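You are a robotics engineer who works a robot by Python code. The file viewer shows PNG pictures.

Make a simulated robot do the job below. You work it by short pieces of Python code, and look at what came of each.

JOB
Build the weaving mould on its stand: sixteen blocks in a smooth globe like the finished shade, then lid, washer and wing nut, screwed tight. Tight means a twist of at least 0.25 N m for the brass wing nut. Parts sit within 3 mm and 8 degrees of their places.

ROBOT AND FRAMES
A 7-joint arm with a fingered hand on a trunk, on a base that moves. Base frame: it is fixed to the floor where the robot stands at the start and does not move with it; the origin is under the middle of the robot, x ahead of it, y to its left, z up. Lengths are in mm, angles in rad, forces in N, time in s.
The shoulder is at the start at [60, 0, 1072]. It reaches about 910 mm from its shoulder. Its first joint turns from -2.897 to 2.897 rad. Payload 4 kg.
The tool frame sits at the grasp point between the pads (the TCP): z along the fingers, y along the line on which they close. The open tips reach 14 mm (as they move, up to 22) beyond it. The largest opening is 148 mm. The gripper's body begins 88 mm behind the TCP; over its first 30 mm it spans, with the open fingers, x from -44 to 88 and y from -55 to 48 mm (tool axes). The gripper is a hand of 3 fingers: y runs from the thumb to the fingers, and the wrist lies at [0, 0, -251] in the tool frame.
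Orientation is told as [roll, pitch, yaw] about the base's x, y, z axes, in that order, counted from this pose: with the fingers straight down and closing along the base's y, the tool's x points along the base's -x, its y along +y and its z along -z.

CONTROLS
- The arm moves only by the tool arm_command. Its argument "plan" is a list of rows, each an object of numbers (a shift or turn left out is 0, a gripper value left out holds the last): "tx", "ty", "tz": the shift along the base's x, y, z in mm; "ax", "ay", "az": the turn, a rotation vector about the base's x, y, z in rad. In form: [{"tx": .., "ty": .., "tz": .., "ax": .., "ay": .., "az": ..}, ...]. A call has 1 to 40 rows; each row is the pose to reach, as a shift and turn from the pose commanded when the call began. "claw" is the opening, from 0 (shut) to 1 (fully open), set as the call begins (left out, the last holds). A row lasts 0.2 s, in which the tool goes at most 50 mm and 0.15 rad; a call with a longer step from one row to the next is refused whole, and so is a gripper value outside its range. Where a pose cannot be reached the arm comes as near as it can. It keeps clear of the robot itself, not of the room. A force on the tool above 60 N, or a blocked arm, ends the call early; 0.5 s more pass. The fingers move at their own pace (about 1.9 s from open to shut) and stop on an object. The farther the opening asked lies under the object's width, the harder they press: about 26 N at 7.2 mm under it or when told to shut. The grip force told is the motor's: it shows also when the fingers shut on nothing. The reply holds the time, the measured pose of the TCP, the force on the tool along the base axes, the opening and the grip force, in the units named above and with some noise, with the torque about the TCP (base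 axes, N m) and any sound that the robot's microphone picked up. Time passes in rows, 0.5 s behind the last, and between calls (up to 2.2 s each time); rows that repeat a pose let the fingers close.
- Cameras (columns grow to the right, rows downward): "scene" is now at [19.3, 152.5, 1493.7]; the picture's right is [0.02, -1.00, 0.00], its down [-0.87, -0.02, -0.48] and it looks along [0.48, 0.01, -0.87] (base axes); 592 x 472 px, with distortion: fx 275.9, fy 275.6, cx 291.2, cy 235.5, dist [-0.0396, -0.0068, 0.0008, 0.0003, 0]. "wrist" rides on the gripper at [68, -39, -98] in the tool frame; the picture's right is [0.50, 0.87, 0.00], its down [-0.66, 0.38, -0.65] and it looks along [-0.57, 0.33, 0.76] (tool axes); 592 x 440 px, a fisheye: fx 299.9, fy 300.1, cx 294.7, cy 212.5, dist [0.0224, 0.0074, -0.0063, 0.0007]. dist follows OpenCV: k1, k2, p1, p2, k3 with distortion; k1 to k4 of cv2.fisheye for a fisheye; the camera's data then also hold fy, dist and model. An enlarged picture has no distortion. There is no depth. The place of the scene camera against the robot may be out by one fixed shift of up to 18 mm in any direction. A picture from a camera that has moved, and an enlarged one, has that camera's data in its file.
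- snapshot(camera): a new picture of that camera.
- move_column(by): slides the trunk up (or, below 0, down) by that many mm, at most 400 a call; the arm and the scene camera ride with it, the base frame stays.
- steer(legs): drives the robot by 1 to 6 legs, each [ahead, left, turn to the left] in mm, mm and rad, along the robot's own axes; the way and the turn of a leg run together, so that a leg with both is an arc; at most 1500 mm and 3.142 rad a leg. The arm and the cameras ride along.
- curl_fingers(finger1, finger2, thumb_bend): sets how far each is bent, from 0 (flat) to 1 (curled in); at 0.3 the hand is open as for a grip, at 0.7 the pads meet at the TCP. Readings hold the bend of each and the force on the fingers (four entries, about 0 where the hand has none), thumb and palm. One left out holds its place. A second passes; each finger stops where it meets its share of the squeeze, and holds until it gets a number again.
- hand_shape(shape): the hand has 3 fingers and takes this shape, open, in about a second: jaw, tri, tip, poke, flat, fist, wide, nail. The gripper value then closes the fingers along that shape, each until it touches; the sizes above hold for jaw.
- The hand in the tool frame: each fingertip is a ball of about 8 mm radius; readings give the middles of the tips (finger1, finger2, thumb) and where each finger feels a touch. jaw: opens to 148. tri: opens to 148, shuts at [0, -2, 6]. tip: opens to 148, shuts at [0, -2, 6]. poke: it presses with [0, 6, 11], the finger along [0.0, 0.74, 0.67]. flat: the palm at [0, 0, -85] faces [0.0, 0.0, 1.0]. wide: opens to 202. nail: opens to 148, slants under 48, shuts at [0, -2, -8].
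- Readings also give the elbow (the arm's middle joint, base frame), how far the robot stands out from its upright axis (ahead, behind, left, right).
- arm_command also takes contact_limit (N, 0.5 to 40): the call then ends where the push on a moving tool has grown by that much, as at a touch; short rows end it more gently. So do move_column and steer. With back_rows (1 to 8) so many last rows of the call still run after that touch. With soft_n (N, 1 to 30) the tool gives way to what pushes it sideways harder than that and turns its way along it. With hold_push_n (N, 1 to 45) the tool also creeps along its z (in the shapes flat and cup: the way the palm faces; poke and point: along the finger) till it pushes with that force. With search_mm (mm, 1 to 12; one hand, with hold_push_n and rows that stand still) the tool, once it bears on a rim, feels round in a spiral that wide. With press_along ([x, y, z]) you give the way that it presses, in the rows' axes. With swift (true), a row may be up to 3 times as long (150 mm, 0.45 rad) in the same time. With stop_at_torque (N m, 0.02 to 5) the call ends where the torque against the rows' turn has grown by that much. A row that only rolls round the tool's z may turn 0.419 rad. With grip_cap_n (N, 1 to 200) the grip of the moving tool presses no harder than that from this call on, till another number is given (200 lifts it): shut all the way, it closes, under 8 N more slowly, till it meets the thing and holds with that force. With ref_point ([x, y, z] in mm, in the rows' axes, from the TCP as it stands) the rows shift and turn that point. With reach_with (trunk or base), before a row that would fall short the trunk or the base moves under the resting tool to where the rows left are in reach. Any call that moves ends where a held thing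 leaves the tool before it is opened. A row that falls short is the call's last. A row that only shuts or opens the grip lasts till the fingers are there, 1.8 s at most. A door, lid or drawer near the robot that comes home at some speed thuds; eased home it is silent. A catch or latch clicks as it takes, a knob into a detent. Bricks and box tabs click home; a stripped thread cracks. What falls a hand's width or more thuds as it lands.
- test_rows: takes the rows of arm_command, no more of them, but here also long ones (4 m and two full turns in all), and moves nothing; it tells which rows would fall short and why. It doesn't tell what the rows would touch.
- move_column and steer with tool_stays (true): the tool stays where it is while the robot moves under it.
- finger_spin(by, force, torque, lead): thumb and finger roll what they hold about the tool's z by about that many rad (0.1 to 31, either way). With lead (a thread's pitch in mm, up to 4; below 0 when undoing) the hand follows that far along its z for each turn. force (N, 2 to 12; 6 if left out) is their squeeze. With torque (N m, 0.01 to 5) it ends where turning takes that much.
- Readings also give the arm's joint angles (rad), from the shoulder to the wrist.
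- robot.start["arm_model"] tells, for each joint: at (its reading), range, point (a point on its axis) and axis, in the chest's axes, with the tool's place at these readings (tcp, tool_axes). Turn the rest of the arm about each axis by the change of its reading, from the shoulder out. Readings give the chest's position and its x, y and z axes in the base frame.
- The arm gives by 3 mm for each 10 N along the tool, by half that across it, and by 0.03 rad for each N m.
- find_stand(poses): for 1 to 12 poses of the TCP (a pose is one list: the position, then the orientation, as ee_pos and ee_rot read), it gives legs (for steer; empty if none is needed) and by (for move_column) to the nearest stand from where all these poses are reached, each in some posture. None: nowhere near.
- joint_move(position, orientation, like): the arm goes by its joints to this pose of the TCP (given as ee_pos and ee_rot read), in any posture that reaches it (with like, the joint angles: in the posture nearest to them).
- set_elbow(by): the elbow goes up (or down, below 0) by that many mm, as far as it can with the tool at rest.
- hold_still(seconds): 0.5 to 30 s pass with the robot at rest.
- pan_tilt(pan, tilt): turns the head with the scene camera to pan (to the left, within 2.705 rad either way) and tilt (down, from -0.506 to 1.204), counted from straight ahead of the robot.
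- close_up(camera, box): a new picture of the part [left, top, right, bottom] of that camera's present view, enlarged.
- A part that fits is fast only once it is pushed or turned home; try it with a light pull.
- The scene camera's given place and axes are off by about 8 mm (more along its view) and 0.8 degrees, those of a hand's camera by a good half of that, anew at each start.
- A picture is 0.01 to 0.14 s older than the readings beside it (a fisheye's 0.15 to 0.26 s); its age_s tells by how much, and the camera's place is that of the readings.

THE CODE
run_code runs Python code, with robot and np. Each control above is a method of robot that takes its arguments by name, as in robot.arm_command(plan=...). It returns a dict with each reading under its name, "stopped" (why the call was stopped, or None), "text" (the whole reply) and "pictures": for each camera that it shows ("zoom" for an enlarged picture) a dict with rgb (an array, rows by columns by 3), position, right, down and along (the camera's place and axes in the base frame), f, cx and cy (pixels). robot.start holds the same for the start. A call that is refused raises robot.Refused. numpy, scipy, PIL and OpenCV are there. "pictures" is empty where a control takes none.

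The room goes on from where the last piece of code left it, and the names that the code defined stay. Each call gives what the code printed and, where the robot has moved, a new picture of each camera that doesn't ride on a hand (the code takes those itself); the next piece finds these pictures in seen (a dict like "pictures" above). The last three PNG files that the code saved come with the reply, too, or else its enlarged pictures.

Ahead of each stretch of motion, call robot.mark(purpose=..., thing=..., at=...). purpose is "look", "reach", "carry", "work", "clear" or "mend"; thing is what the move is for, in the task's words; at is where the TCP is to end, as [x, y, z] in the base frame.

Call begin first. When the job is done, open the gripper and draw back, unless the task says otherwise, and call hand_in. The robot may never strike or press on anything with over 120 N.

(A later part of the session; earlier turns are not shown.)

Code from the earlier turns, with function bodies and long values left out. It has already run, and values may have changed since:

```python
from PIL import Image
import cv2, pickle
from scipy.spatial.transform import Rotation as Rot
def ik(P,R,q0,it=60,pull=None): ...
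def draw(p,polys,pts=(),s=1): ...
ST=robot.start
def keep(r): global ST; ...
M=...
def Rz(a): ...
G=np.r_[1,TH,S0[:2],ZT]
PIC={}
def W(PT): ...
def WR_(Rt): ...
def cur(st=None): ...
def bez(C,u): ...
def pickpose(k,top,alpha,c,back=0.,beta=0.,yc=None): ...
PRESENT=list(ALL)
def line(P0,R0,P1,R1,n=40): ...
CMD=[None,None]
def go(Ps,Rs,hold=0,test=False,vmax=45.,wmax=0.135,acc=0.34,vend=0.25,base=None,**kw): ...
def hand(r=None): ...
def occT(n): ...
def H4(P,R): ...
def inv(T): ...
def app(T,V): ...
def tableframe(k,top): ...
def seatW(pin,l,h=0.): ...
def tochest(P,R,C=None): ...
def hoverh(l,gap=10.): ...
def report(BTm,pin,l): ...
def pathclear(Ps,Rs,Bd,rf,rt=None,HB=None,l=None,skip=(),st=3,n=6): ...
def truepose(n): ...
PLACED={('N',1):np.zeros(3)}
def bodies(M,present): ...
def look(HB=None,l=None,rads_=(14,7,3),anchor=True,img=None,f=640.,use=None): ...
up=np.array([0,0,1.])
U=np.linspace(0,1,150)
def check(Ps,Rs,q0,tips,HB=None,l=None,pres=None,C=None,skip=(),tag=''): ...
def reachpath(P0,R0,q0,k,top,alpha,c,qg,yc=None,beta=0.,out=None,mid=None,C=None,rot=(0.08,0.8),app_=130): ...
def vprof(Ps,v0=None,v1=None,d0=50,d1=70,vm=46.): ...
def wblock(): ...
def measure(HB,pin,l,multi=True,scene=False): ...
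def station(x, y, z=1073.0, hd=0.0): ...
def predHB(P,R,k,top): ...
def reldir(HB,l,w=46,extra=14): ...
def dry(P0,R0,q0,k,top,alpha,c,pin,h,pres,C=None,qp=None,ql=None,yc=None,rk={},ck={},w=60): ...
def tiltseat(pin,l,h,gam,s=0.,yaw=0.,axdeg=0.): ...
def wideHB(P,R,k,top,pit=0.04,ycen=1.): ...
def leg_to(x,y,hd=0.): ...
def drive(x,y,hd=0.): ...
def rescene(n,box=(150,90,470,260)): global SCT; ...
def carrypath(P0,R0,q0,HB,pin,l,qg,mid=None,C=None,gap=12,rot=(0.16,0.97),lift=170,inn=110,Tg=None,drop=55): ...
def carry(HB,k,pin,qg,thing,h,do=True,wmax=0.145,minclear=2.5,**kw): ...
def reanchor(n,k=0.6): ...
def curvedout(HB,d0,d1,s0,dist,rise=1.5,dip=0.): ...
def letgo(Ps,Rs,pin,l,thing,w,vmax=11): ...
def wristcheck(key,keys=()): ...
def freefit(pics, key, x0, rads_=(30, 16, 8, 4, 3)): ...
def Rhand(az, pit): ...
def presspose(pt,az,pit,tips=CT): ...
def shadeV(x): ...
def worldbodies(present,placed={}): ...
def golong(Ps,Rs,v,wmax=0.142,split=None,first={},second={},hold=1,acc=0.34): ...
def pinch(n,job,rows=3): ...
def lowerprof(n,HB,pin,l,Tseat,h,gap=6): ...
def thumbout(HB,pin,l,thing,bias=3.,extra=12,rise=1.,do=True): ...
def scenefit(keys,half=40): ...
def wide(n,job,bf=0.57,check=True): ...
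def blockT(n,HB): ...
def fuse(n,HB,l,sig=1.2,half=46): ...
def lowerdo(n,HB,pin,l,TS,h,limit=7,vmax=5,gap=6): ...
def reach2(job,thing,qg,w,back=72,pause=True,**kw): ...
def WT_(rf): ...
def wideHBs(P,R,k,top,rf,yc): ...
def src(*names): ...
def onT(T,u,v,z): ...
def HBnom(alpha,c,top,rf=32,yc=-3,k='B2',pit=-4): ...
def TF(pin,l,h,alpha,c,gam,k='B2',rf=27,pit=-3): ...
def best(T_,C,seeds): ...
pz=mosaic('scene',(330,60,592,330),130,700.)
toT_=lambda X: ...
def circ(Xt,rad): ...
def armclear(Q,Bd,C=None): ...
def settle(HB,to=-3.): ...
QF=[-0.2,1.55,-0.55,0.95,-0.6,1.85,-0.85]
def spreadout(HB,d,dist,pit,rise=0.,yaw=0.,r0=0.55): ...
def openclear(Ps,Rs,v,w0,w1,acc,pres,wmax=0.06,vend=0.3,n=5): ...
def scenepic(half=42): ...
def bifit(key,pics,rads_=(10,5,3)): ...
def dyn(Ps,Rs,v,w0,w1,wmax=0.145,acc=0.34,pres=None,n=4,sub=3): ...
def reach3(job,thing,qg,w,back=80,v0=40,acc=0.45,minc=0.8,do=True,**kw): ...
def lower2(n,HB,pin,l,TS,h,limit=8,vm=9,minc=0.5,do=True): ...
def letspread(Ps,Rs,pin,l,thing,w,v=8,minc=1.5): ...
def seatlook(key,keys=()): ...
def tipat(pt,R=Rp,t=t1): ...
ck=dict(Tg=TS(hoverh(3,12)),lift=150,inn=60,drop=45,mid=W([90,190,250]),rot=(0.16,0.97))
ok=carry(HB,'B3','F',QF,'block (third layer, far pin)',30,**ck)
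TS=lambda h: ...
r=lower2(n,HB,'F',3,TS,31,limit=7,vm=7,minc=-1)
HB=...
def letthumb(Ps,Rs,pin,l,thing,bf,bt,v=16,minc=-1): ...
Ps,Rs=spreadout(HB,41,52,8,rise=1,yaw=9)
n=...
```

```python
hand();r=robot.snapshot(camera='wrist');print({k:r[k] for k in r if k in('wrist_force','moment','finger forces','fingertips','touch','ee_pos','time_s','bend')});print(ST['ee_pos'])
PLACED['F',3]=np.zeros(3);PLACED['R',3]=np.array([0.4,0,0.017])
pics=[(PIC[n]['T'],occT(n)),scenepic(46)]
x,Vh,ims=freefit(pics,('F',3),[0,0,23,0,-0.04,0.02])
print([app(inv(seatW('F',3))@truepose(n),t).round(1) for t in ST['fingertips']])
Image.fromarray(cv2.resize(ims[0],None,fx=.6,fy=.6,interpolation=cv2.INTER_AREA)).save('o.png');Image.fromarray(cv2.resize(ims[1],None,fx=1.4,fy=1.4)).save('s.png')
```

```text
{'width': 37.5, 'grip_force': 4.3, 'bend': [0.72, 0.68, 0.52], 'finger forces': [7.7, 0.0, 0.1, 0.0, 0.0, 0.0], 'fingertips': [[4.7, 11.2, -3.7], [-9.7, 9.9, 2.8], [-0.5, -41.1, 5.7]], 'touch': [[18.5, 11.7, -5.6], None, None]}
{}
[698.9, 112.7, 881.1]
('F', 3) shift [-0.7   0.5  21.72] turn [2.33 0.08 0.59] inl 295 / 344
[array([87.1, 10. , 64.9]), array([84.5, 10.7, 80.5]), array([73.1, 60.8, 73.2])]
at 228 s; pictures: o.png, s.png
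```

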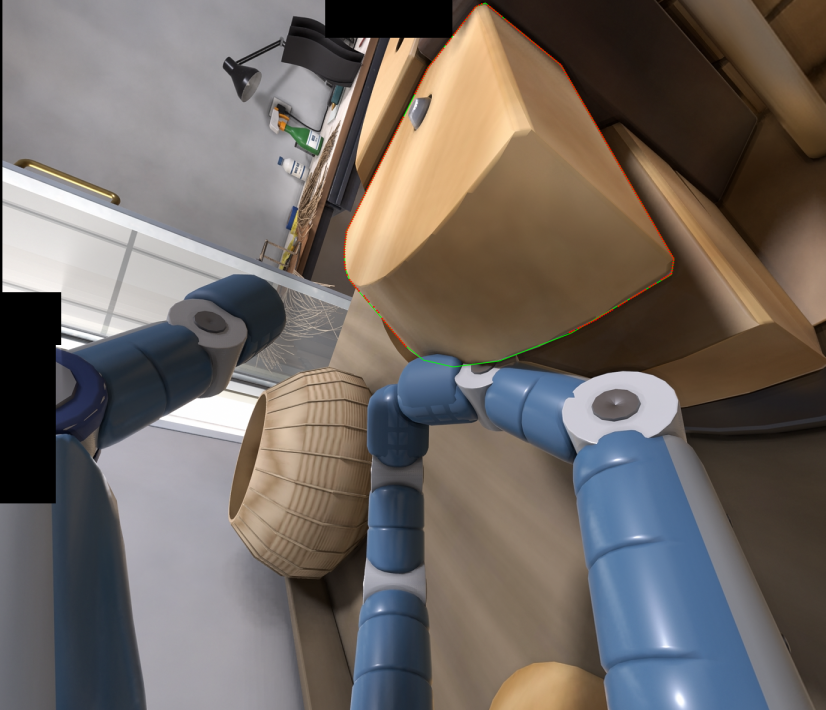

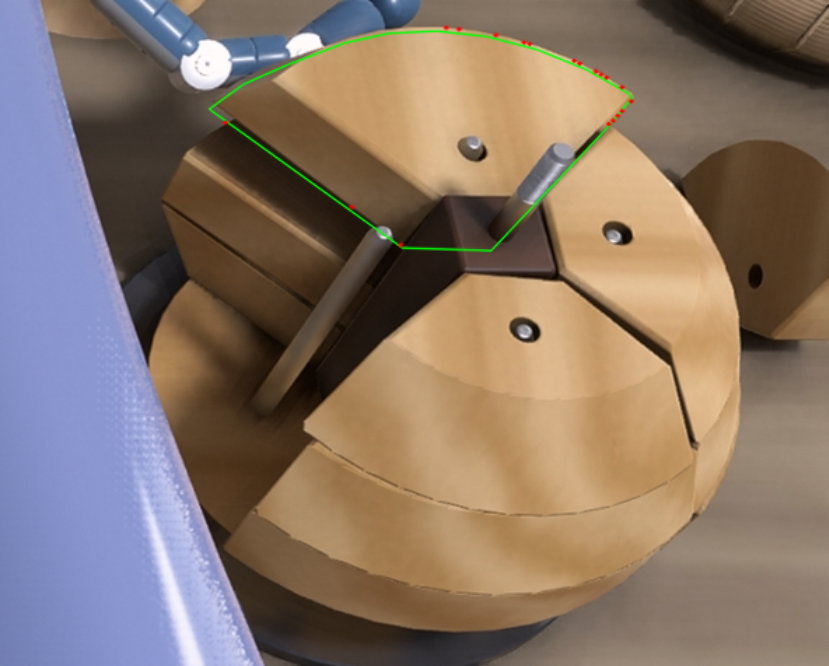

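```python
CMD[:]=cur();reanchor(n,0.5)
Ps,Rs=spreadout(HB,34,24,7,rise=3,yaw=4)
check(Ps,Rs,ST['joint angles'],ST['fingertips'],tag='out')
t=go(Ps,Rs,vmax=16,wmax=0.08,acc=0.5,vend=0.4,hold=2,test=True);print(t[0],t[1][:40])
if t[1].startswith('every row'):
    go(Ps,Rs,vmax=16,wmax=0.08,acc=0.5,vend=0.4,hold=2);hand();n=seatlook(('F',3),[('F',2)])
```

```text
out rows 3 ik 0.0 margin 0.23 q [-0.18  1.37 -0.34  0.86 -0.77  1.68 -0.87] arm [('wall', 92), ('B2', 102), ('trunk', 249)]
     [('F3s', (-1.5, 'h10', 0.0)), ('F2s', (6.6, 'h8', 0.0)), ('F1s', (33.3, 'h6', 0.0)), ('B1', (52.9, 'h61', 0.0)), ('pinF', (53.5, 'h10', 0.0))]
5 every row is in reach
fingertips at the 
rows 5 stopped None t 230.3 err [-2.37 -1.28  2.14] [ 0.18 -0.02 -0.15] F [0.1, 0.4, -1.0] M [-0.01, -0.02, 0.0] q [-0.182, 1.356, -0.337, 0.888, -0.766, 1.674, -0.866] {}
{'width': 38.9, 'grip_force': 0.1, 'bend': [0.63, 0.68, 0.51], 'finger forces': [0.0, 0.0, 0.0, 0.0, 0.0, 0.0], 'fingertips': [[20.2, 6.6, 5.3], [-9.9, 6.2, 5.6], [0.0, -42.8, 6.1]]}
W57 fit [  0.35 249.  ] pic-cmd [-2.32 -1.88  1.36] [ 0.19 -0.12 -0.27] pic-read [ 0.05 -0.6  -0.77] [ 0.02 -0.1  -0.12]
('F', 3) shift [-0.3 -0.4] yaw -0.0 up 0.2 n [242, 90] med 0.27
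('F', 2) shift [-0.2 -0.1] yaw 0.8 up -1.8 n [80, 42] med 0.31
at 230 s; pictures: scene, o.png, s.png
```

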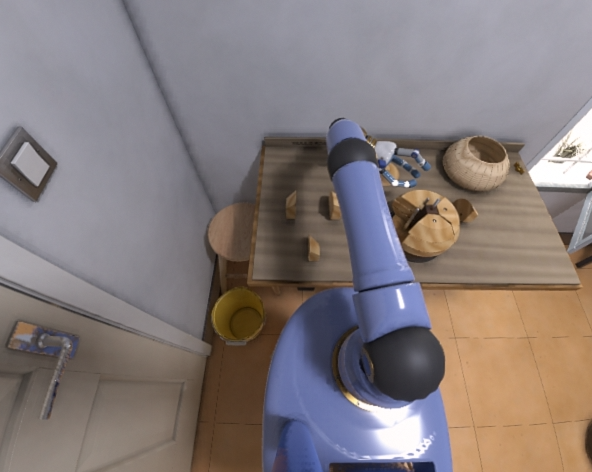

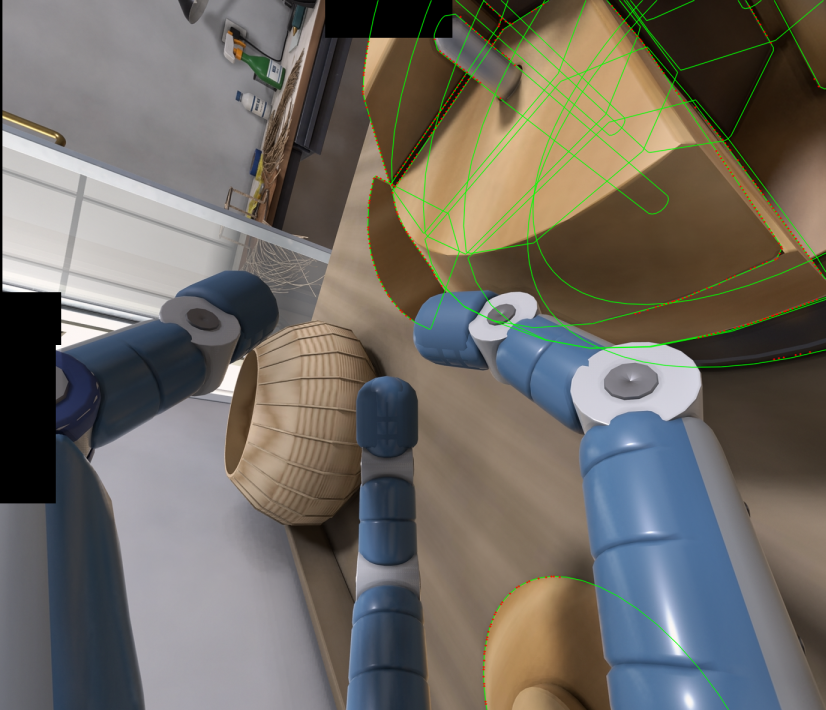

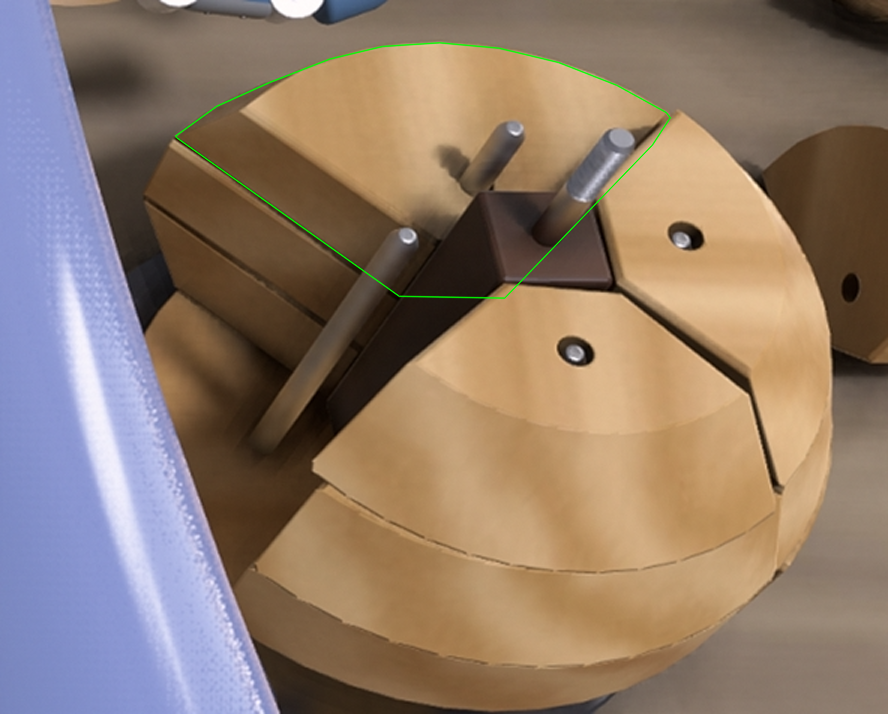

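```python
reanchor(n,0.8)
job=dict(k='A3',top=-1,alpha=97,c=(37,41),pin='F',yc=-4)
qA=[-0.35,0.5,0,2.4,-0.2,0.2,-1.2]
kw=dict(out=up*90+WR_(np.eye(3))@[10,45,0],mid=W([10,230,250]),app_=110,rot=(0.04,0.75))
reach3(job,'block (top layer, far pin)',qA,68,do=False,**kw)
P1,R1=pickpose('A3',-1,97,job['c'],0,0,-4);HBx=HBnom(97,(36,39),-1,rf=28,k='A3',pit=-2.5);pres=[k for k in PRESENT if k!='A3'];tp=WT_(28)
print([app(inv(HBx),t).round(1) for t in tp])
q,_=ik(*tochest(P1,R1),qA)
a,b=carrypath(P1,R1,q,HBx,'F',4,QF,Tg=tiltseat('F',4,hoverh(4,13),5,0,1,40),lift=150,inn=60,drop=45,mid=W([30,200,250]),rot=(0.12,0.97))
q=check(a,b,q,tp,HBx,4,pres=pres,skip=('table',),tag='carry')
for ax in(20,35,52):
    Tb=tiltseat('F',4,18.5,8,0.6,0,ax)@inv(HBx);print(ax,pathclear([Tb[:3,3]],[Tb[:3,:3]],worldbodies(pres),tp,None,HBx,4,n=4))
Image.fromarray(cv2.resize(pz['rgb'],None,fx=.1,fy=.1)).save('s.png')
```

```text
reach rows 17 ik 0.0 margin 0.13 q [-0.37  0.45 -0.02  2.42 -0.23  0.16 -0.98] arm [('wall', 93), ('B2', 126), ('trunk', 160)]
     [('F3s', (1.2, 'h15', 0.0)), ('A3', (2.8, 'h15', 0.99)), ('F2s', (9.5, 'h11', 0.0)), ('table', (28.4, 'h15', 0.99)), ('F1s', (36.3, 'h10', 0.0))]
[('A3', (2.8, 'h15', 3.2)), ('F3s', (7.3, 'h15', 0.1)), ('F2s', (16.0, 'h11', 0.1)), ('table', (28.4, 'h15', 3.6)), ('F1s', (42.5, 'h10', 0.1))]
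16 every row is in reach
fingertips at the last pose, as now be
[array([ 37.3, -19.4,  12.8]), array([ 43. , -19.4,  58.9]), array([37.8, 18.5, 36.1])]
carry rows 18 ik 0.0 margin 0.14 q [-0.24  1.33 -0.47  1.07 -0.69  1.8  -0.81] arm [('B1', 103), ('B2', 107), ('trunk', 152)]
     [('pinF', (9.0, 'h15', 0.99)), ('R4s', (9.9, 'blk', 0.99)), ('stud', (10.1, 'blk', 0.99)), ('post', (10.2, 'blk', 0.99)), ('F3s', (16.1, 'h9', 0.99))]
20 [('F3s', (-2.0, 'h11', 0.0)), ('post', (0.3, 'blk', 0.0)), ('R4s', (1.2, 'blk', 0.0)), ('pinF', (2.9, 'blk', 0.0))]
35 [('F3s', (-0.9, 'h11', 0.0)), ('post', (0.4, 'blk', 0.0)), ('R4s', (1.2, 'blk', 0.0)), ('pinF', (2.9, 'blk', 0.0))]
52 [('F3s', (0.3, 'h11', 0.0)), ('post', (1.1, 'blk', 0.0)), ('R4s', (1.2, 'blk', 0.0)), ('pinF', (2.9, 'blk', 0.0))]
at 230 s; pictures: scene, s.png
```

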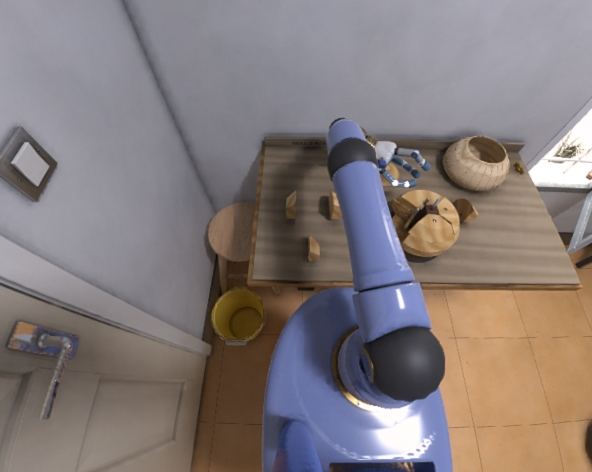

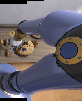

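```python
def reach3(job,thing,qg,w,back=80,v0=40,acc=0.45,minc=0.8,do=True,**kw):
    yc=job.get('yc');Ps,Rs=reachpath(*CMD,ST['joint angles'],job['k'],job['top'],job['alpha'],job['c'],qg,yc=yc,**kw)
    check(Ps,Rs,ST['joint angles'],w/2+8,tag='reach');d=dyn(Ps,Rs,vprof(Ps,v0,22,20,60),ST['width'],w,acc=acc,n=5);print(d)
    i=int(np.argmax(np.linalg.norm(Ps-Ps[-1],axis=1)<back));a,b=Ps[:i+1],Rs[:i+1];v=vprof(a,v0,18,20,15)
    t=go(a,b,vmax=v,wmax=0.145,acc=acc,hold=1,test=True);print(t[0],t[1][:60])
    if d[0][1][0]<minc or not t[1].startswith('every row') or not do: return
    robot.mark(purpose='reach',thing=thing,at=list(map(float,Ps[-1])))
    r=go(a,b,vmax=v,wmax=0.145,acc=acc,hold=1,claw=w/148)
    if r['stopped']: return
    n=look(anchor=False)
    if np.linalg.norm(truepose(n)[:3,3]-CMD[0])>7: print('check the picture');return
    reanchor(n,0.8 if np.linalg.norm(truepose(n)[:3,3]-cur()[0])<3 else 0.3);P1,R1=Ps[-1],Rs[-1];pm=pickpose(job['k'],job['top'],job['alpha'],job['c'],back*0.75,kw.get('beta',0.),yc)[0]
    a=bez([CMD[0],pm,P1],U);go(a,(line(*CMD,P1,R1,50)[1]+[R1]*200)[:len(a)],vmax=22,hold=1)
    n=look(anchor=False);print([app(inv(tableframe(job['k'],job['top']))@truepose(n),t).round(1) for t in ST['fingertips']]);return n
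n=reach3(job,'block (top layer, far pin)',qA,68,**kw)
if n and np.linalg.norm(truepose(n)[:3,3]-P1)<2.5:
    HB=wide(n,job,bf=0.595);HB=settle(HB)
```

```text
reach rows 17 ik 0.0 margin 0.13 q [-0.37  0.45 -0.02  2.42 -0.23  0.16 -0.98] arm [('wall', 93), ('B2', 126), ('trunk', 160)]
     [('F3s', (1.2, 'h15', 0.0)), ('A3', (2.8, 'h15', 0.99)), ('F2s', (9.5, 'h11', 0.0)), ('table', (28.4, 'h15', 0.99)), ('F1s', (36.3, 'h10', 0.0))]
[('A3', (2.8, 'h15', 3.2)), ('F3s', (7.3, 'h15', 0.1)), ('F2s', (16.0, 'h11', 0.1)), ('table', (28.4, 'h15', 3.6)), ('F1s', (42.5, 'h10', 0.1))]
16 every row is in reach
fingertips at the last pose, as now be
rows 16 stopped None t 233.6 err [-0.88  0.41 -0.11] [ 0.19  0.37 -0.16] F [0.2, 0.3, -0.3] M [0.03, 0.0, 0.01] q [-0.276, 0.187, 0.084, 2.417, -0.129, 0.431, -1.089] {}
W58 fit [  0.15 172.  ] pic-cmd [ 0.38 -1.34  3.46] [-0.16  0.32 -0.14] pic-read [ 1.25 -1.75  3.56] [-0.35 -0.05  0.02]
rows 7 stopped None t 235.2 err [-2.46 -0.4  -0.93] [ 0.19  0.37 -0.16] F [1.2, 0.1, -0.3] M [-0.01, -0.02, 0.02] q [-0.354, 0.452, 0.0, 2.423, -0.227, 0.161, -0.984] {}
W59 fit [  0.2 166. ] pic-cmd [-0.64 -1.03 -0.63] [ 0.21  0.53 -0.05] pic-read [ 1.83 -0.63  0.3 ] [0.02 0.16 0.11]
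[array([ 36.1, -24. ,   0.5]), array([ 44.5, -24. ,  71.6]), array([39.6, 39. , 36. ])]
before [array([ 36.1, -24. ,   0.5]), array([ 44.5, -24. ,  71.6]), array([39.6, 39. , 36. ])]
{'width': 29.6, 'grip_force': 21.6, 'bend': [0.58, 0.58, 0.66], 'finger forces': [10.6, 10.8, 0.0, 0.0, 21.2, 0.0], 'fingertips': [[25.8, 17.1, 6.2], [-25.2, 17.6, 6.8], [-0.2, -20.2, 8.1]], 'touch': [[26.3, 12.1, 7.2], [-25.4, 13.2, 7.3], [-0.2, -14.0, 8.3]]}
inhand 136 / 160 shift [-0.69  2.54 -0.18] turn (pitch,yaw,roll) [1.57 0.14 0.21]
(np.float64(1.6), np.float64(0.2)) [array([ 37.1, -16.6,   9.7]), array([ 42.5, -17.3,  60.4]), array([37.3, 20.6, 36. ])]
at 236 s; pictures: scene, o.png, w.png
```

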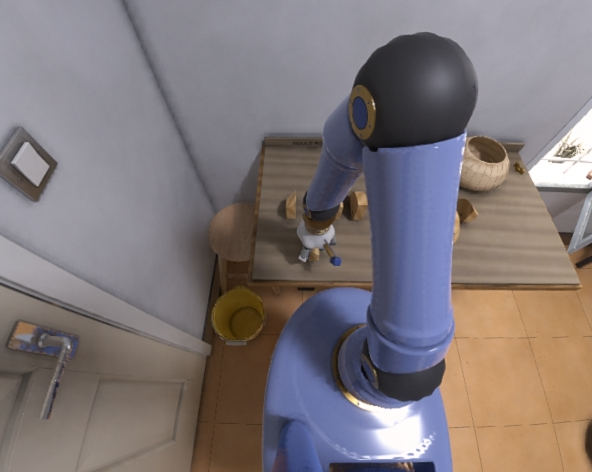

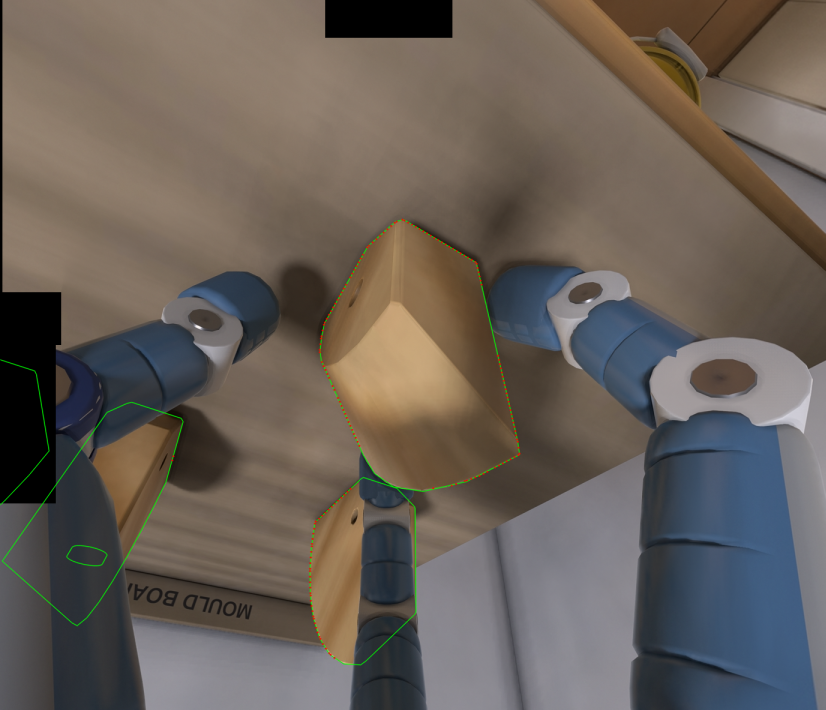

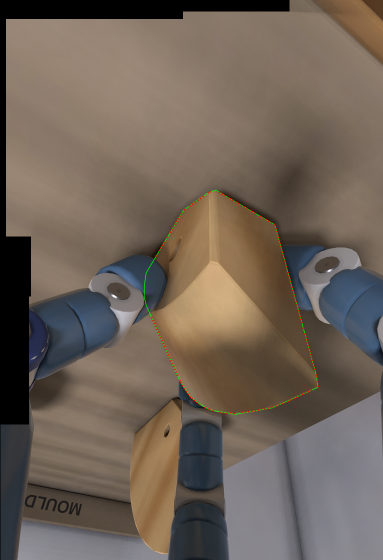

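```python
ck=dict(Tg=tiltseat('F',4,hoverh(4,12),5,0.4,0.5,40),lift=150,inn=60,drop=45,mid=W([30,200,250]),rot=(0.12,0.97))
ok=carry(HB,'A3','F',QF,'block (top layer, far pin)',19,**ck)
if ok:
    n,HB=measure(HB,'F',4,multi=True);fuse(n,HB,4);report(blockT(n,HB),'F',4)
    for h,g,ax in((19,8,40),(18,8,52),(18,8,30),(17,8,45)):
        T_=tiltseat('F',4,h,g,0.5,0,ax)@inv(HB);print(h,g,ax,pathclear([T_[:3,3]],[T_[:3,:3]],worldbodies(PRESENT),ST['fingertips'],n=3))
```

```text
carry rows 18 ik 0.0 margin 0.14 q [-0.18  1.32 -0.37  1.05 -0.77  1.86 -0.78] arm [('B1', 104), ('B2', 109), ('trunk', 152)]
     [('R4s', (9.2, 'blk', 0.99)), ('post', (9.3, 'blk', 0.99)), ('stud', (10.5, 'blk', 0.99)), ('pinF', (10.6, 'h15', 0.99)), ('F3s', (17.4, 'h10', 0.99))]
20 every row is in reach
fingertips at the last pose, as now bent (base frame): [[625.0, 104.0, 905.0], True
rows 20 stopped None t 240.6 err [-0.28  1.59  0.89] [-0.23 -0.17  0.04] F [-0.2, -0.9, 0.6] M [0.01, 0.01, 0.0] q [-0.192, 1.326, -0.387, 1.049, -0.759, 1.854, -0.784] {}
{'width': 29.3, 'grip_force': 22.5, 'bend': [0.59, 0.59, 0.66], 'finger forces': [10.8, 11.6, 0.0, 0.0, 21.9, 0.0], 'fingertips': [[24.0, 16.0, 5.1], [-24.1, 17.0, 5.2], [0.3, -21.0, 9.1]], 'touch': [[23.9, 10.7, 10.0], [-24.0, 11.9, 5.8], [0.2, -17.1, 8.2]]}
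inhand 133 / 146 shift [ 0.27 -1.73 -0.3 ] turn (pitch,yaw,roll) [-1.09 -1.23 -0.67]
W60 fit [  0.23 418.  ] pic-cmd [0.84 1.7  1.24] [ 0.09 -0.09  0.48] pic-read [1.12 0.11 0.35] pitch (np.float64(-4.1), np.float64(-0.5)) tips [array([ 37.7, -19.2,  12. ]), array([ 42.1, -19.7,  59.9]), array([38.6, 18.2, 35.4])]
hole offset [ 1.77  1.6  40.6 ] turn [ 4.55 -4.06  2.22]
fuse shift [-0.41 -0.04 -2.04] turn [-0.05  0.04 -0.03] cam [ 0.02  0.02 -0.01] pts 46 159 med 0.12
hole offset [ 1.35  1.55 38.57] turn [ 4.49 -4.02  2.18]
19 8 40 [('F3s', (-0.1, 'h11', 0.0)), ('pinF', (6.3, 'h15', 0.0)), ('post', (14.2, 'h15', 0.0))]
18 8 52 [('F3s', (-0.3, 'h11', 0.0)), ('pinF', (6.3, 'h15', 0.0)), ('post', (14.1, 'h15', 0.0))]
18 8 30 [('F3s', (-1.8, 'h11', 0.0)), ('pinF', (6.2, 'h15', 0.0)), ('post', (14.2, 'h15', 0.0))]
17 8 45 [('F3s', (-1.4, 'h11', 0.0)), ('pinF', (6.3, 'h15', 0.0)), ('post', (14.1, 'h15', 0.0))]
at 241 s; pictures: scene, o.png, s.png
```

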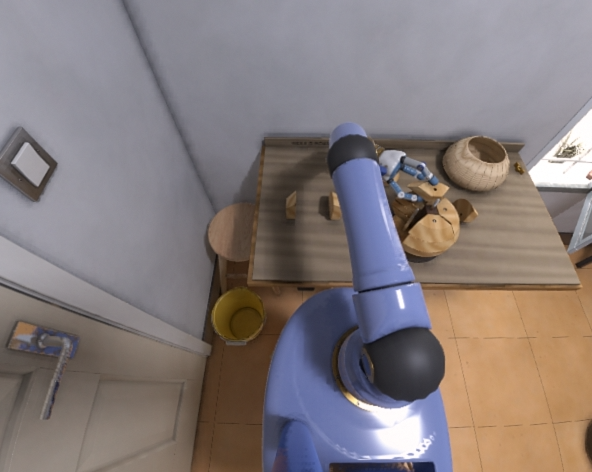

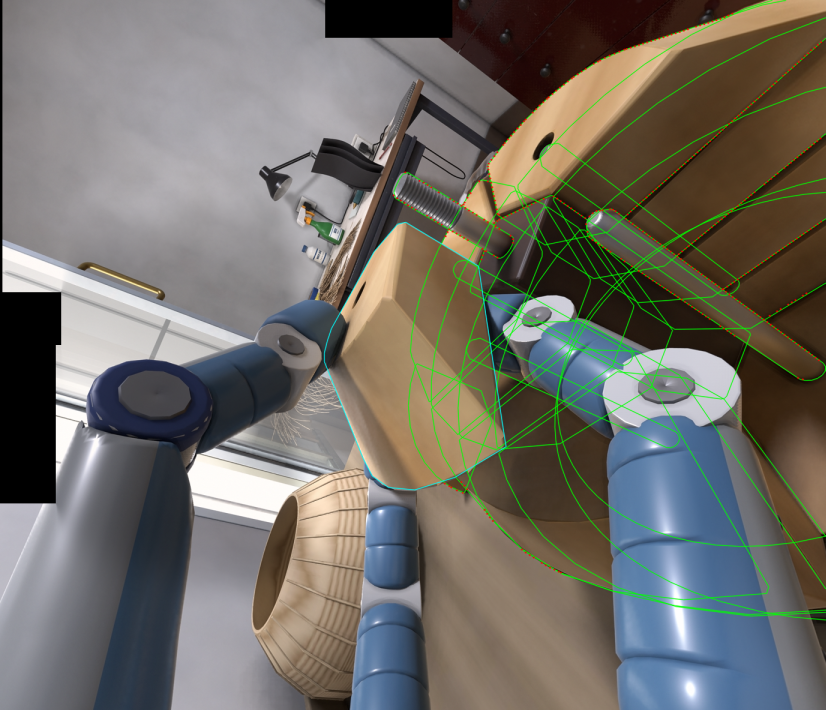

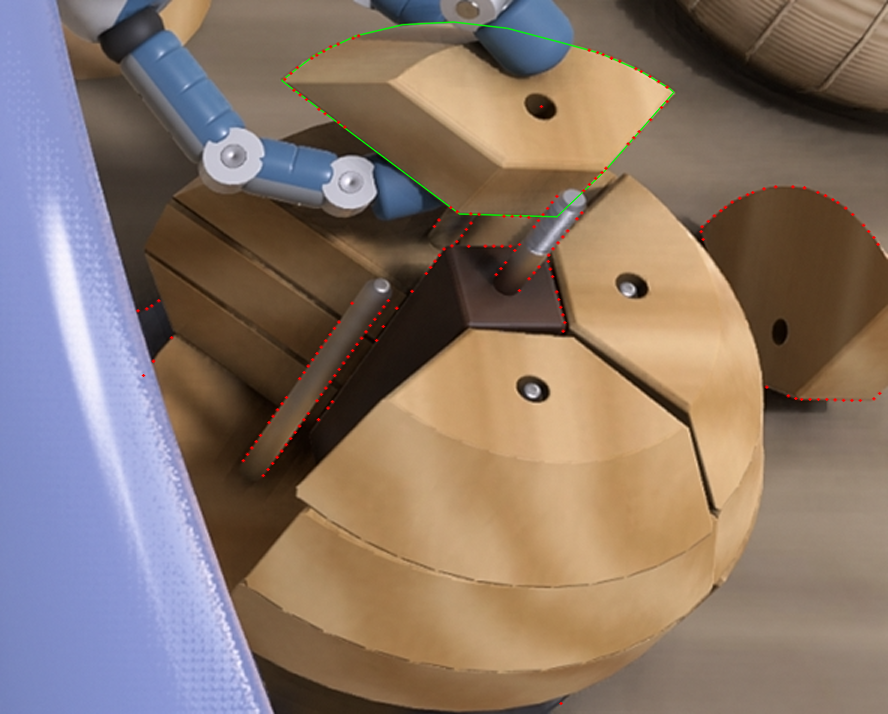

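```python
TS=lambda h:tiltseat('F',4,h,np.interp(h,[18,24,34],[8,6.5,5.5]),0.5,0,42)
r=lower2(n,HB,'F',4,TS,18.5,limit=6,vm=5,minc=-1.5)
if r:
    n,HB=measure(HB,'F',4,multi=False)
```

```text
lower rows 3 ik 0.0 margin 0.12 q [-0.16  1.37 -0.38  0.98 -0.72  1.87 -0.77] arm [('B1', 96), ('B2', 104), ('trunk', 253)]
     [('F3s', (0.3, 'h11', 0.99)), ('pinF', (4.9, 'h15', 0.65)), ('post', (12.9, 'h15', 0.85)), ('pinL', (21.7, 'h11', 0.65)), ('F2s', (24.3, 'h7', 0.99))]
7 every row is in reach
fingertips at the  ('F3s', (0.3, 'h11', 0.99))
rows 7 stopped None t 242.2 err [ 0.53  1.52 -0.03] [0.06 0.06 0.07] F [-0.3, 1.9, 0.1] M [0.0, 0.03, -0.06] q [-0.161, 1.372, -0.377, 0.981, -0.724, 1.866, -0.77] {}
{'width': 29.3, 'grip_force': 22.3, 'bend': [0.59, 0.59, 0.66], 'finger forces': [10.4, 11.8, 0.1, 0.1, 22.7, 0.1], 'fingertips': [[23.1, 14.5, 4.7], [-24.1, 17.0, 5.2], [0.6, -22.3, 9.4]], 'touch': [[25.1, 11.3, 9.7], [-23.9, 10.5, 7.0], [0.9, -16.5, 9.9]]}
inhand 124 / 147 shift [ 0.2  -0.26 -0.14] turn (pitch,yaw,roll) [-0.11  0.01 -0.5 ]
W61 fit [  0.2 447. ] pic-cmd [ 1.17  0.66 -0.48] [-0.31  0.12  0.47] pic-read [ 0.65 -0.86 -0.44] pitch (np.float64(-4.2), np.float64(-1.0)) tips [array([ 38.1, -18.1,  13.2]), array([ 42. , -19.7,  60.3]), array([38.3, 19.3, 35.1])]
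hole offset [ 0.64 -0.76 19.26] turn [ 5.41 -5.27  0.02]
at 242 s; pictures: scene, o.png
```

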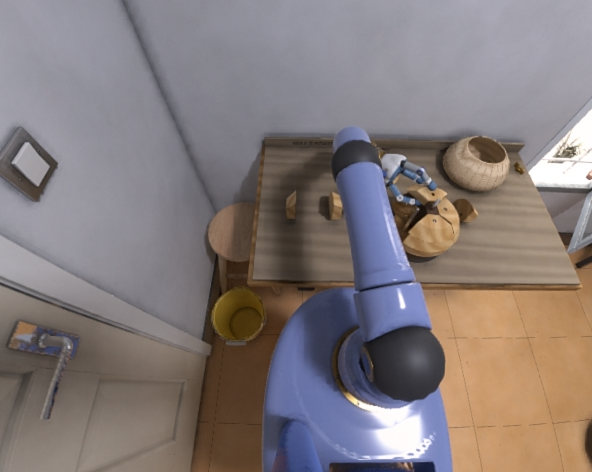

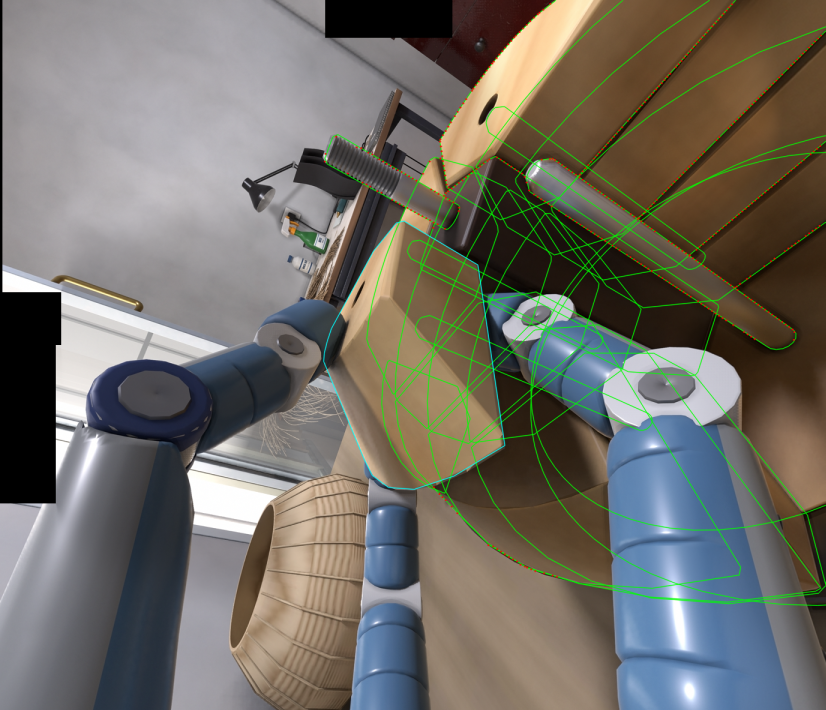

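```python
def tipout(HB,d0,d1,s0,dist,pit=0.,yaw=0.,rise=1.,tip=0):
    P0,R0=CMD;Pp,_=curvedout(HB,d0,d1,s0,dist,rise);c=np.array(ST['fingertips'][tip]);s=np.linspace(0,1,50)
    Rs=[Rz(np.radians(yaw)*x)@R0@Rot.from_euler('x',-np.radians(pit)*x).as_matrix() for x in s]
    return np.array([p+R0@c-R@c for p,R in zip(Pp,Rs)]),Rs
Ps,Rs=tipout(HB,42,15,18,62,pit=7,yaw=8)
check(Ps,Rs,ST['joint angles'],[*ST['fingertips'][:2],[0,-45,6]],tag='out')
print([app(inv(seatW('F',4))@H4(Ps[-1],Rs[-1]),t).round() for t in ST['fingertips']])
if letthumb(Ps,Rs,'F',4,'block (top layer, far pin)',(0.59,0.59),0.51,v=22): n=seatlook(('F',4),[('F',3),('R',4),('N',4)])
```

```text
out rows 4 ik 0.0 margin 0.14 q [-0.18  1.39 -0.34  0.8  -0.75  1.84 -0.87] arm [('wall', 86), ('B1', 96), ('trunk', 254)]
     [('F3s', (-0.5, 'h7', 0.3)), ('pinF', (4.8, 'h15', 0.0)), ('post', (13.8, 'h15', 0.0)), ('pinL', (22.1, 'h11', 0.0)), ('F2s', (24.9, 'h7', 0.0))]
[array([94.,  4., 37.]), array([104.,   3.,  83.]), array([87., 40., 61.])]
6 every row is in reach
fingerti [('F3s', (-0.5, 'h7', 0.3)), ('pinF', (4.8, 'h15', 0.0)), ('post', (13.8, 'h15', 0.0))]
{'width': 54.6, 'grip_force': 0.3, 'bend': [0.59, 0.59, 0.48], 'finger forces': [0.2, 0.1, 0.0, 0.0, 0.0, 0.0], 'fingertips': [[25.0, 14.1, 6.2], [-25.2, 13.6, 6.3], [0.4, -50.6, 6.8]]}
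rows 6 stopped None t 245.0 err [2.63 1.22 0.22] [ 0.03 -0.16  0.09] F [0.5, -1.0, 0.4] M [0.0, -0.02, 0.0] q [-0.183, 1.395, -0.346, 0.794, -0.752, 1.84, -0.871] {}
W62 fit [  0.35 336.  ] pic-cmd [ 1.86  1.74 -1.72] [-0.52  0.03  0.34] pic-read [-0.77  0.52 -1.93] [-0.55  0.19  0.24]
('F', 4) shift [0.5 1. ] yaw 0.4 up -0.3 n [170, 48] med 0.48
('F', 3) shift [-0.5 -0.1] yaw -0.8 up -1.7 n [84, 32] med 0.23
('R', 4) shift [0.5 0.9] yaw 0.6 up 0.1 n [61, 68] med 0.18
('N', 4) shift [ 0.5 -0.5] yaw -5.0 up -0.5 n [4, 143] med 0.26
at 245 s; pictures: scene, o.png, s.png
```

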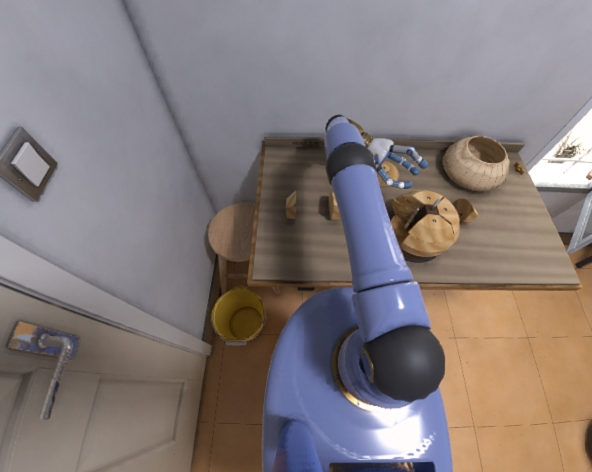

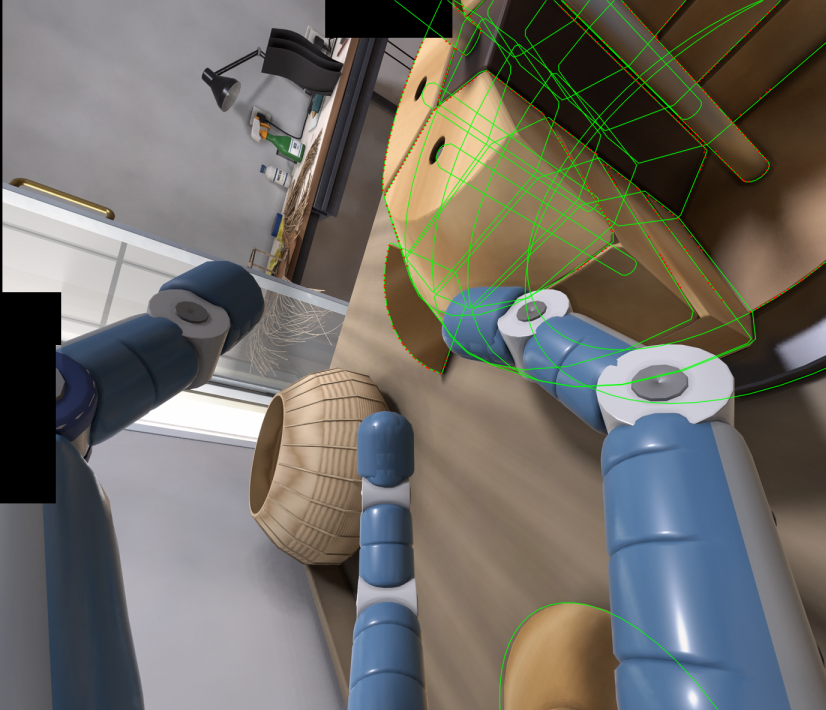

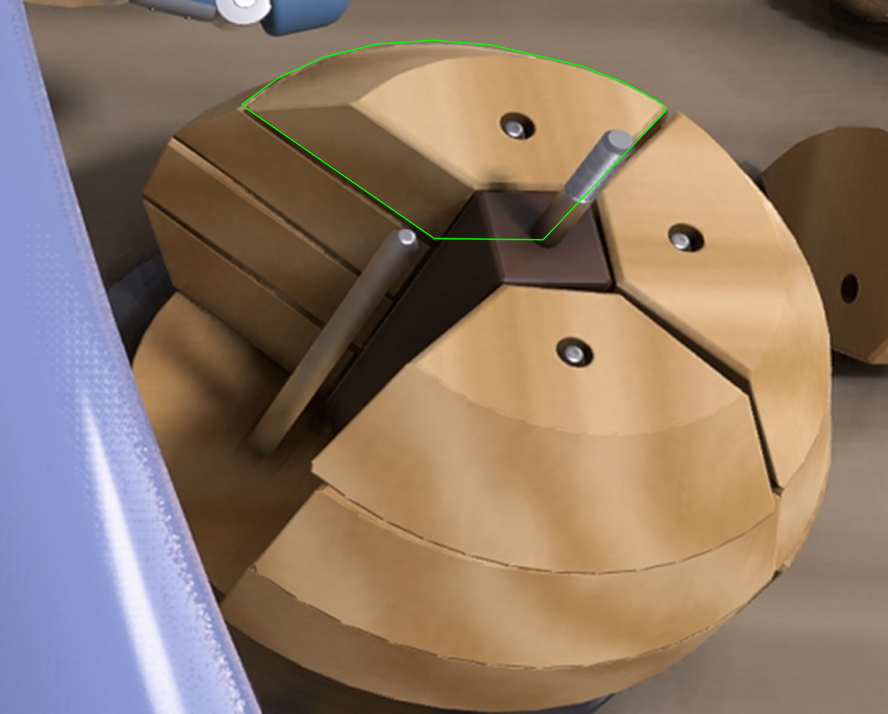

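```python
reanchor(n,0.7)
S4=seatW('N',4);t2=np.array(ST['fingertips'][1]);Rp=Rhand(58,16)
pa_=app(S4,[-8-3.3-13,-3,62]);Pa=pa_-Rp@t2;P0,R0=CMD;t0=P0+R0@t2
Rs=line(P0,R0,Pa,Rp,len(U))[1];Wm=lambda x,y,z:W(np.array([x,y,z])/G[0])
Tp=bez([t0,Wm(120,95,150),Wm(40,125,150),pa_+(pa_-app(S4,[0,-3,62]))*1.2,pa_],U);Ps=np.array([x-R@t2 for x,R in zip(Tp,Rs)])
q=check(Ps,Rs,ST['joint angles'],ST['fingertips'],tag='to N4')
a,b=line(Pa,Rp,app(S4,[-8,-3,62])-Rp@t2,Rp,10);check(a,b,q,ST['fingertips'],tag='push')
v=vprof(Ps,None,18,0,15,vm=40);t=go(Ps,Rs,vmax=v,hold=1,test=True);print(t[0],t[1][:40])
if t[1].startswith('every row') and pathclear(Ps,Rs,worldbodies(PRESENT),ST['fingertips'])[0][1][0]>4:
    robot.mark(purpose='reach',thing='block (top layer, near pin), to square it',at=list(map(float,Pa)))
    go(Ps,Rs,vmax=v,hold=1);n=look(anchor=False);pics=[(PIC[n]['T'],occT(n)),scenepic()]
    for key in[(a,l) for a in'NF' for l in(4,3,2,1)]: bifit(key,pics)
    print(app(inv(S4)@truepose(n),ST['fingertips'][1]))
    Image.fromarray(PIC[n]['p']['rgb']).save('w.png')
```

```text
to N4 rows 8 ik 0.0 margin 0.16 q [-0.38  0.97 -0.29  1.75 -0.65  1.48 -0.48] arm [('B2', 67), ('wall', 84), ('trunk', 256)]
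     [('N4s', (12.7, 'h31', 0.99)), ('F4s', (13.6, 'h15', 0.0)), ('F3s', (14.2, 'h14', 0.0)), ('N3s', (18.2, 'h31', 0.99)), ('B1', (18.4, 'h51', 0.82))]
push rows 2 ik 0.0 margin 0.53 q [-0.37  0.95 -0.3   1.8  -0.66  1.44 -0.46] arm [('B2', 62), ('B4', 89), ('trunk', 244)]
     [('N4s', (-3.5, 'h31', 0.9)), ('N3s', (6.7, 'h31', 0.9)), ('pinL', (13.3, 'h26', 0.9)), ('B1', (22.9, 'h52', 0.0)), ('N2s', (31.0, 'h31', 0.9))]
10 every row is in reach
fingertips at the 
rows 10 stopped None t 247.2 err [-3.31 -0.44 -0.09] [ 0.56 -0.04  0.  ] F [-0.5, 1.3, 1.4] M [0.02, -0.02, 0.0] q [-0.377, 0.958, -0.281, 1.758, -0.648, 1.471, -0.471] {}
W63 fit [  0.27 387.  ] pic-cmd [-1.27  0.18 -0.62] [ 0.42 -0.09  0.47] pic-read [ 2.04  0.62 -0.53] [-0.14 -0.05  0.46]
('N', 4) shift [ 0.6 -0.8] yaw -4.8 up 0.1 n [135, 153] med 0.38
('N', 3) shift [ 0.6 -0.5] yaw 0.4 up -0.0 n [52, 98] med 0.36
('N', 2) shift [0.5 0.1] yaw 0.2 up -0.9 n [44, 44] med 0.29
('N', 1) shift [-0.4 -0. ] yaw 0.7 up 0.0 n [38] med 0.07
('F', 4) shift [-0.3  1.8] yaw 2.1 up 0.1 n [83, 21] med 0.26
('F', 3) not seen
('F', 2) shift [-0.1  1. ] yaw 2.0 up -0.6 n [48] med 0.56
('F', 1) shift [-0.  -0.1] yaw 2.3 up 0.0 n [51] med 0.38
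[-24.14  -3.65  63.26]
at 247 s; pictures: scene, o.png, w.png
```

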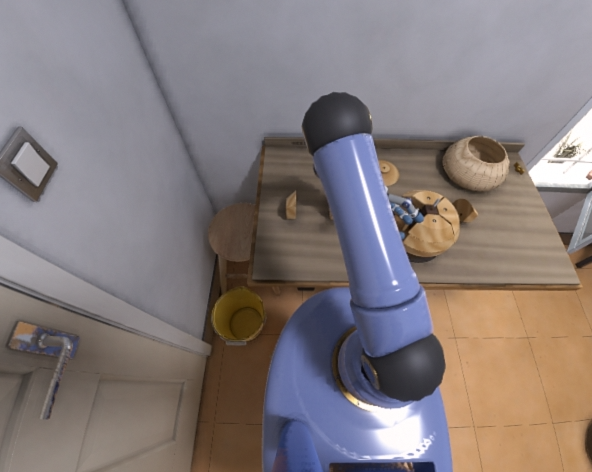

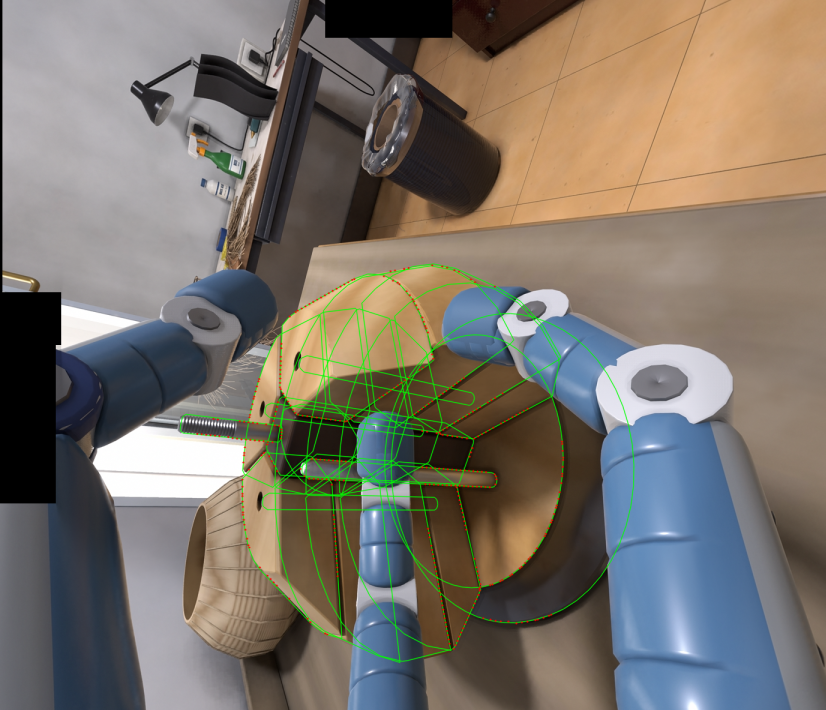

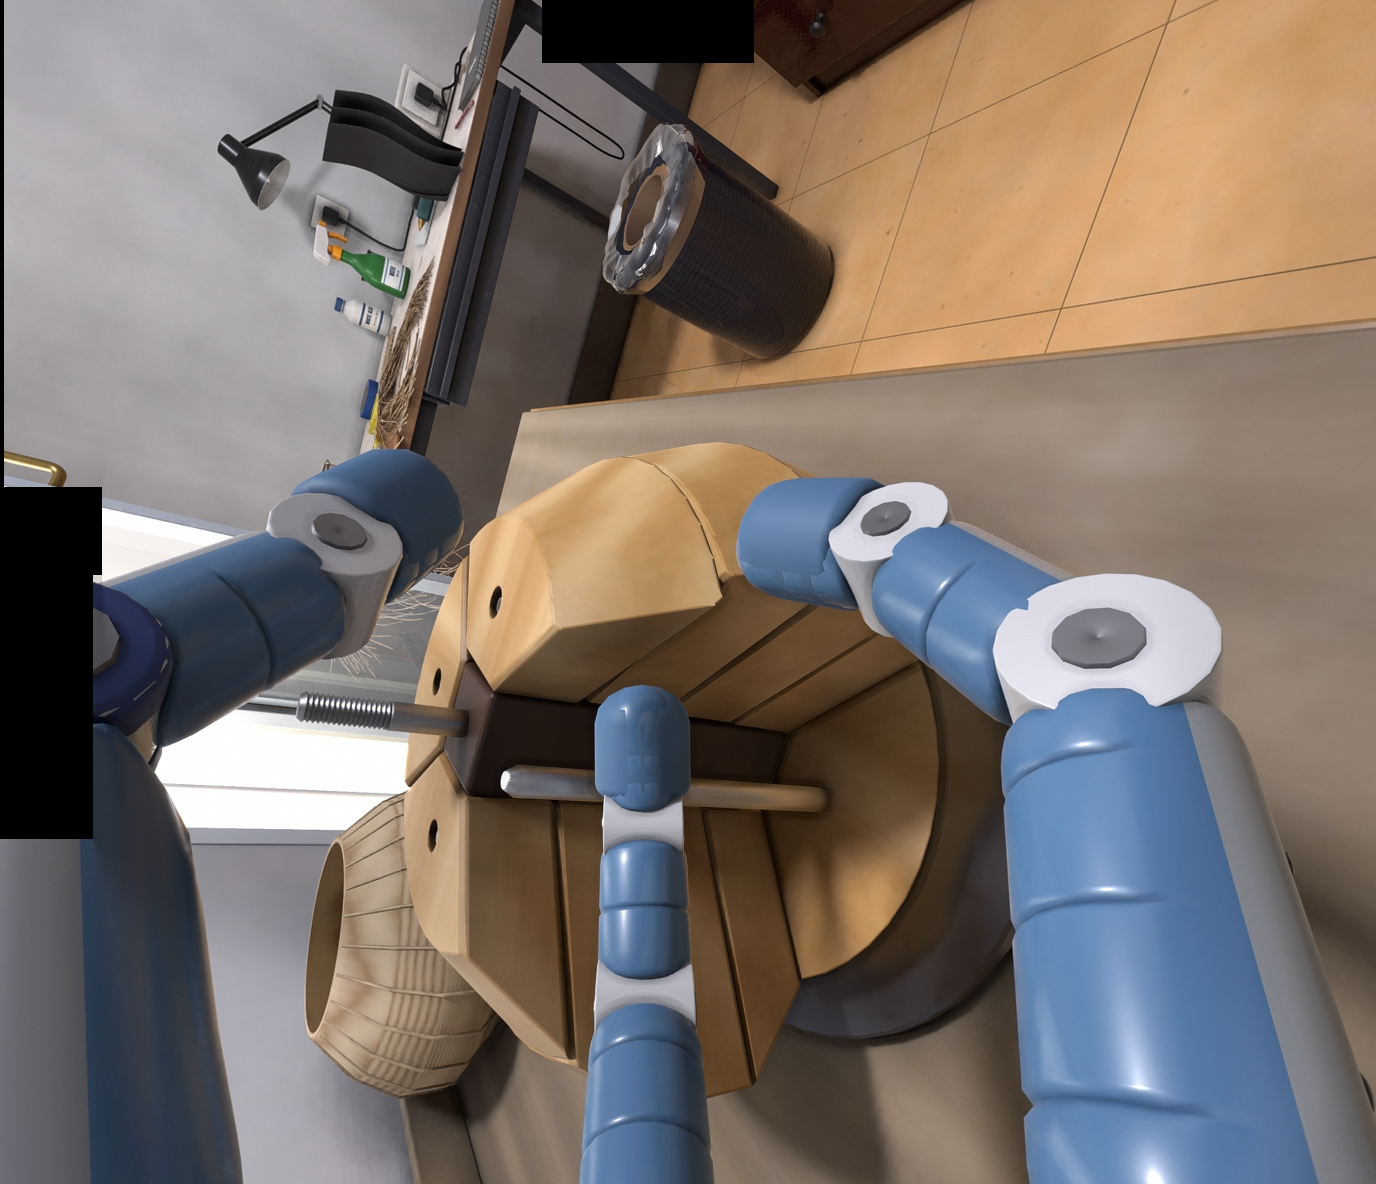

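```python
reanchor(n,0.9);t2=np.array(ST['fingertips'][1])
Pb=app(S4,[-8.0,-3,63])-Rp@t2;a,b=line(*CMD,Pb,Rp,10)
robot.mark(purpose='work',thing='block (top layer, near pin), to square it',at=list(map(float,Pb)))
r=go(a,b,vmax=5,acc=0.7,vend=0.3,hold=1,contact_limit=6);hand()
PLACED['N',4]=np.array([0.3,0,-0.005])
for l in(1,2,3): PLACED['F',l]=np.array([0,0.2,0.01])
PLACED['F',4]=np.array([0.2,0.5,0.015])
n=look(anchor=False,use=[k for k in bodies(M,PRESENT) if k!='N4s']);pics=[(PIC[n]['T'],occT(n)),scenepic()]
bifit(('N',4),pics,(16,8,4,3));print(app(inv(S4)@truepose(n),ST['fingertips'][1]))
Image.fromarray(PIC[n]['p']['rgb'][380:1150,330:1050]).save('w.png');Image.fromarray(draw(pics[1][0],[],s=1.5)).save('s.png')
```

```text
rows 6 stopped None t 248.7 err [-1.56 -0.81  1.21] [-0.11 -0.27 -0.34] F [-0.4, 0.0, 0.4] M [0.0, 0.04, -0.01] q [-0.368, 0.942, -0.295, 1.806, -0.66, 1.443, -0.456] {}
{'width': 47.0, 'grip_force': 0.1, 'bend': [0.59, 0.59, 0.51], 'finger forces': [0.1, 0.2, 0.1, 0.0, 0.1, 0.1], 'fingertips': [[25.0, 14.1, 6.2], [-23.8, 14.1, 6.5], [0.6, -42.8, 6.5]]}
W64 fit [  0.3 396. ] pic-cmd [-0.47 -1.56 -0.26] [ 0.46 -0.17 -0.11] pic-read [ 1.09 -0.74 -1.46] [0.57 0.09 0.23]
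('N', 4) shift [0.6 0.8] yaw 2.5 up 0.0 n [143, 142] med 0.3
[-6.5  -3.26 62.67]
at 249 s; pictures: scene, o.png, w.png, s.png
```

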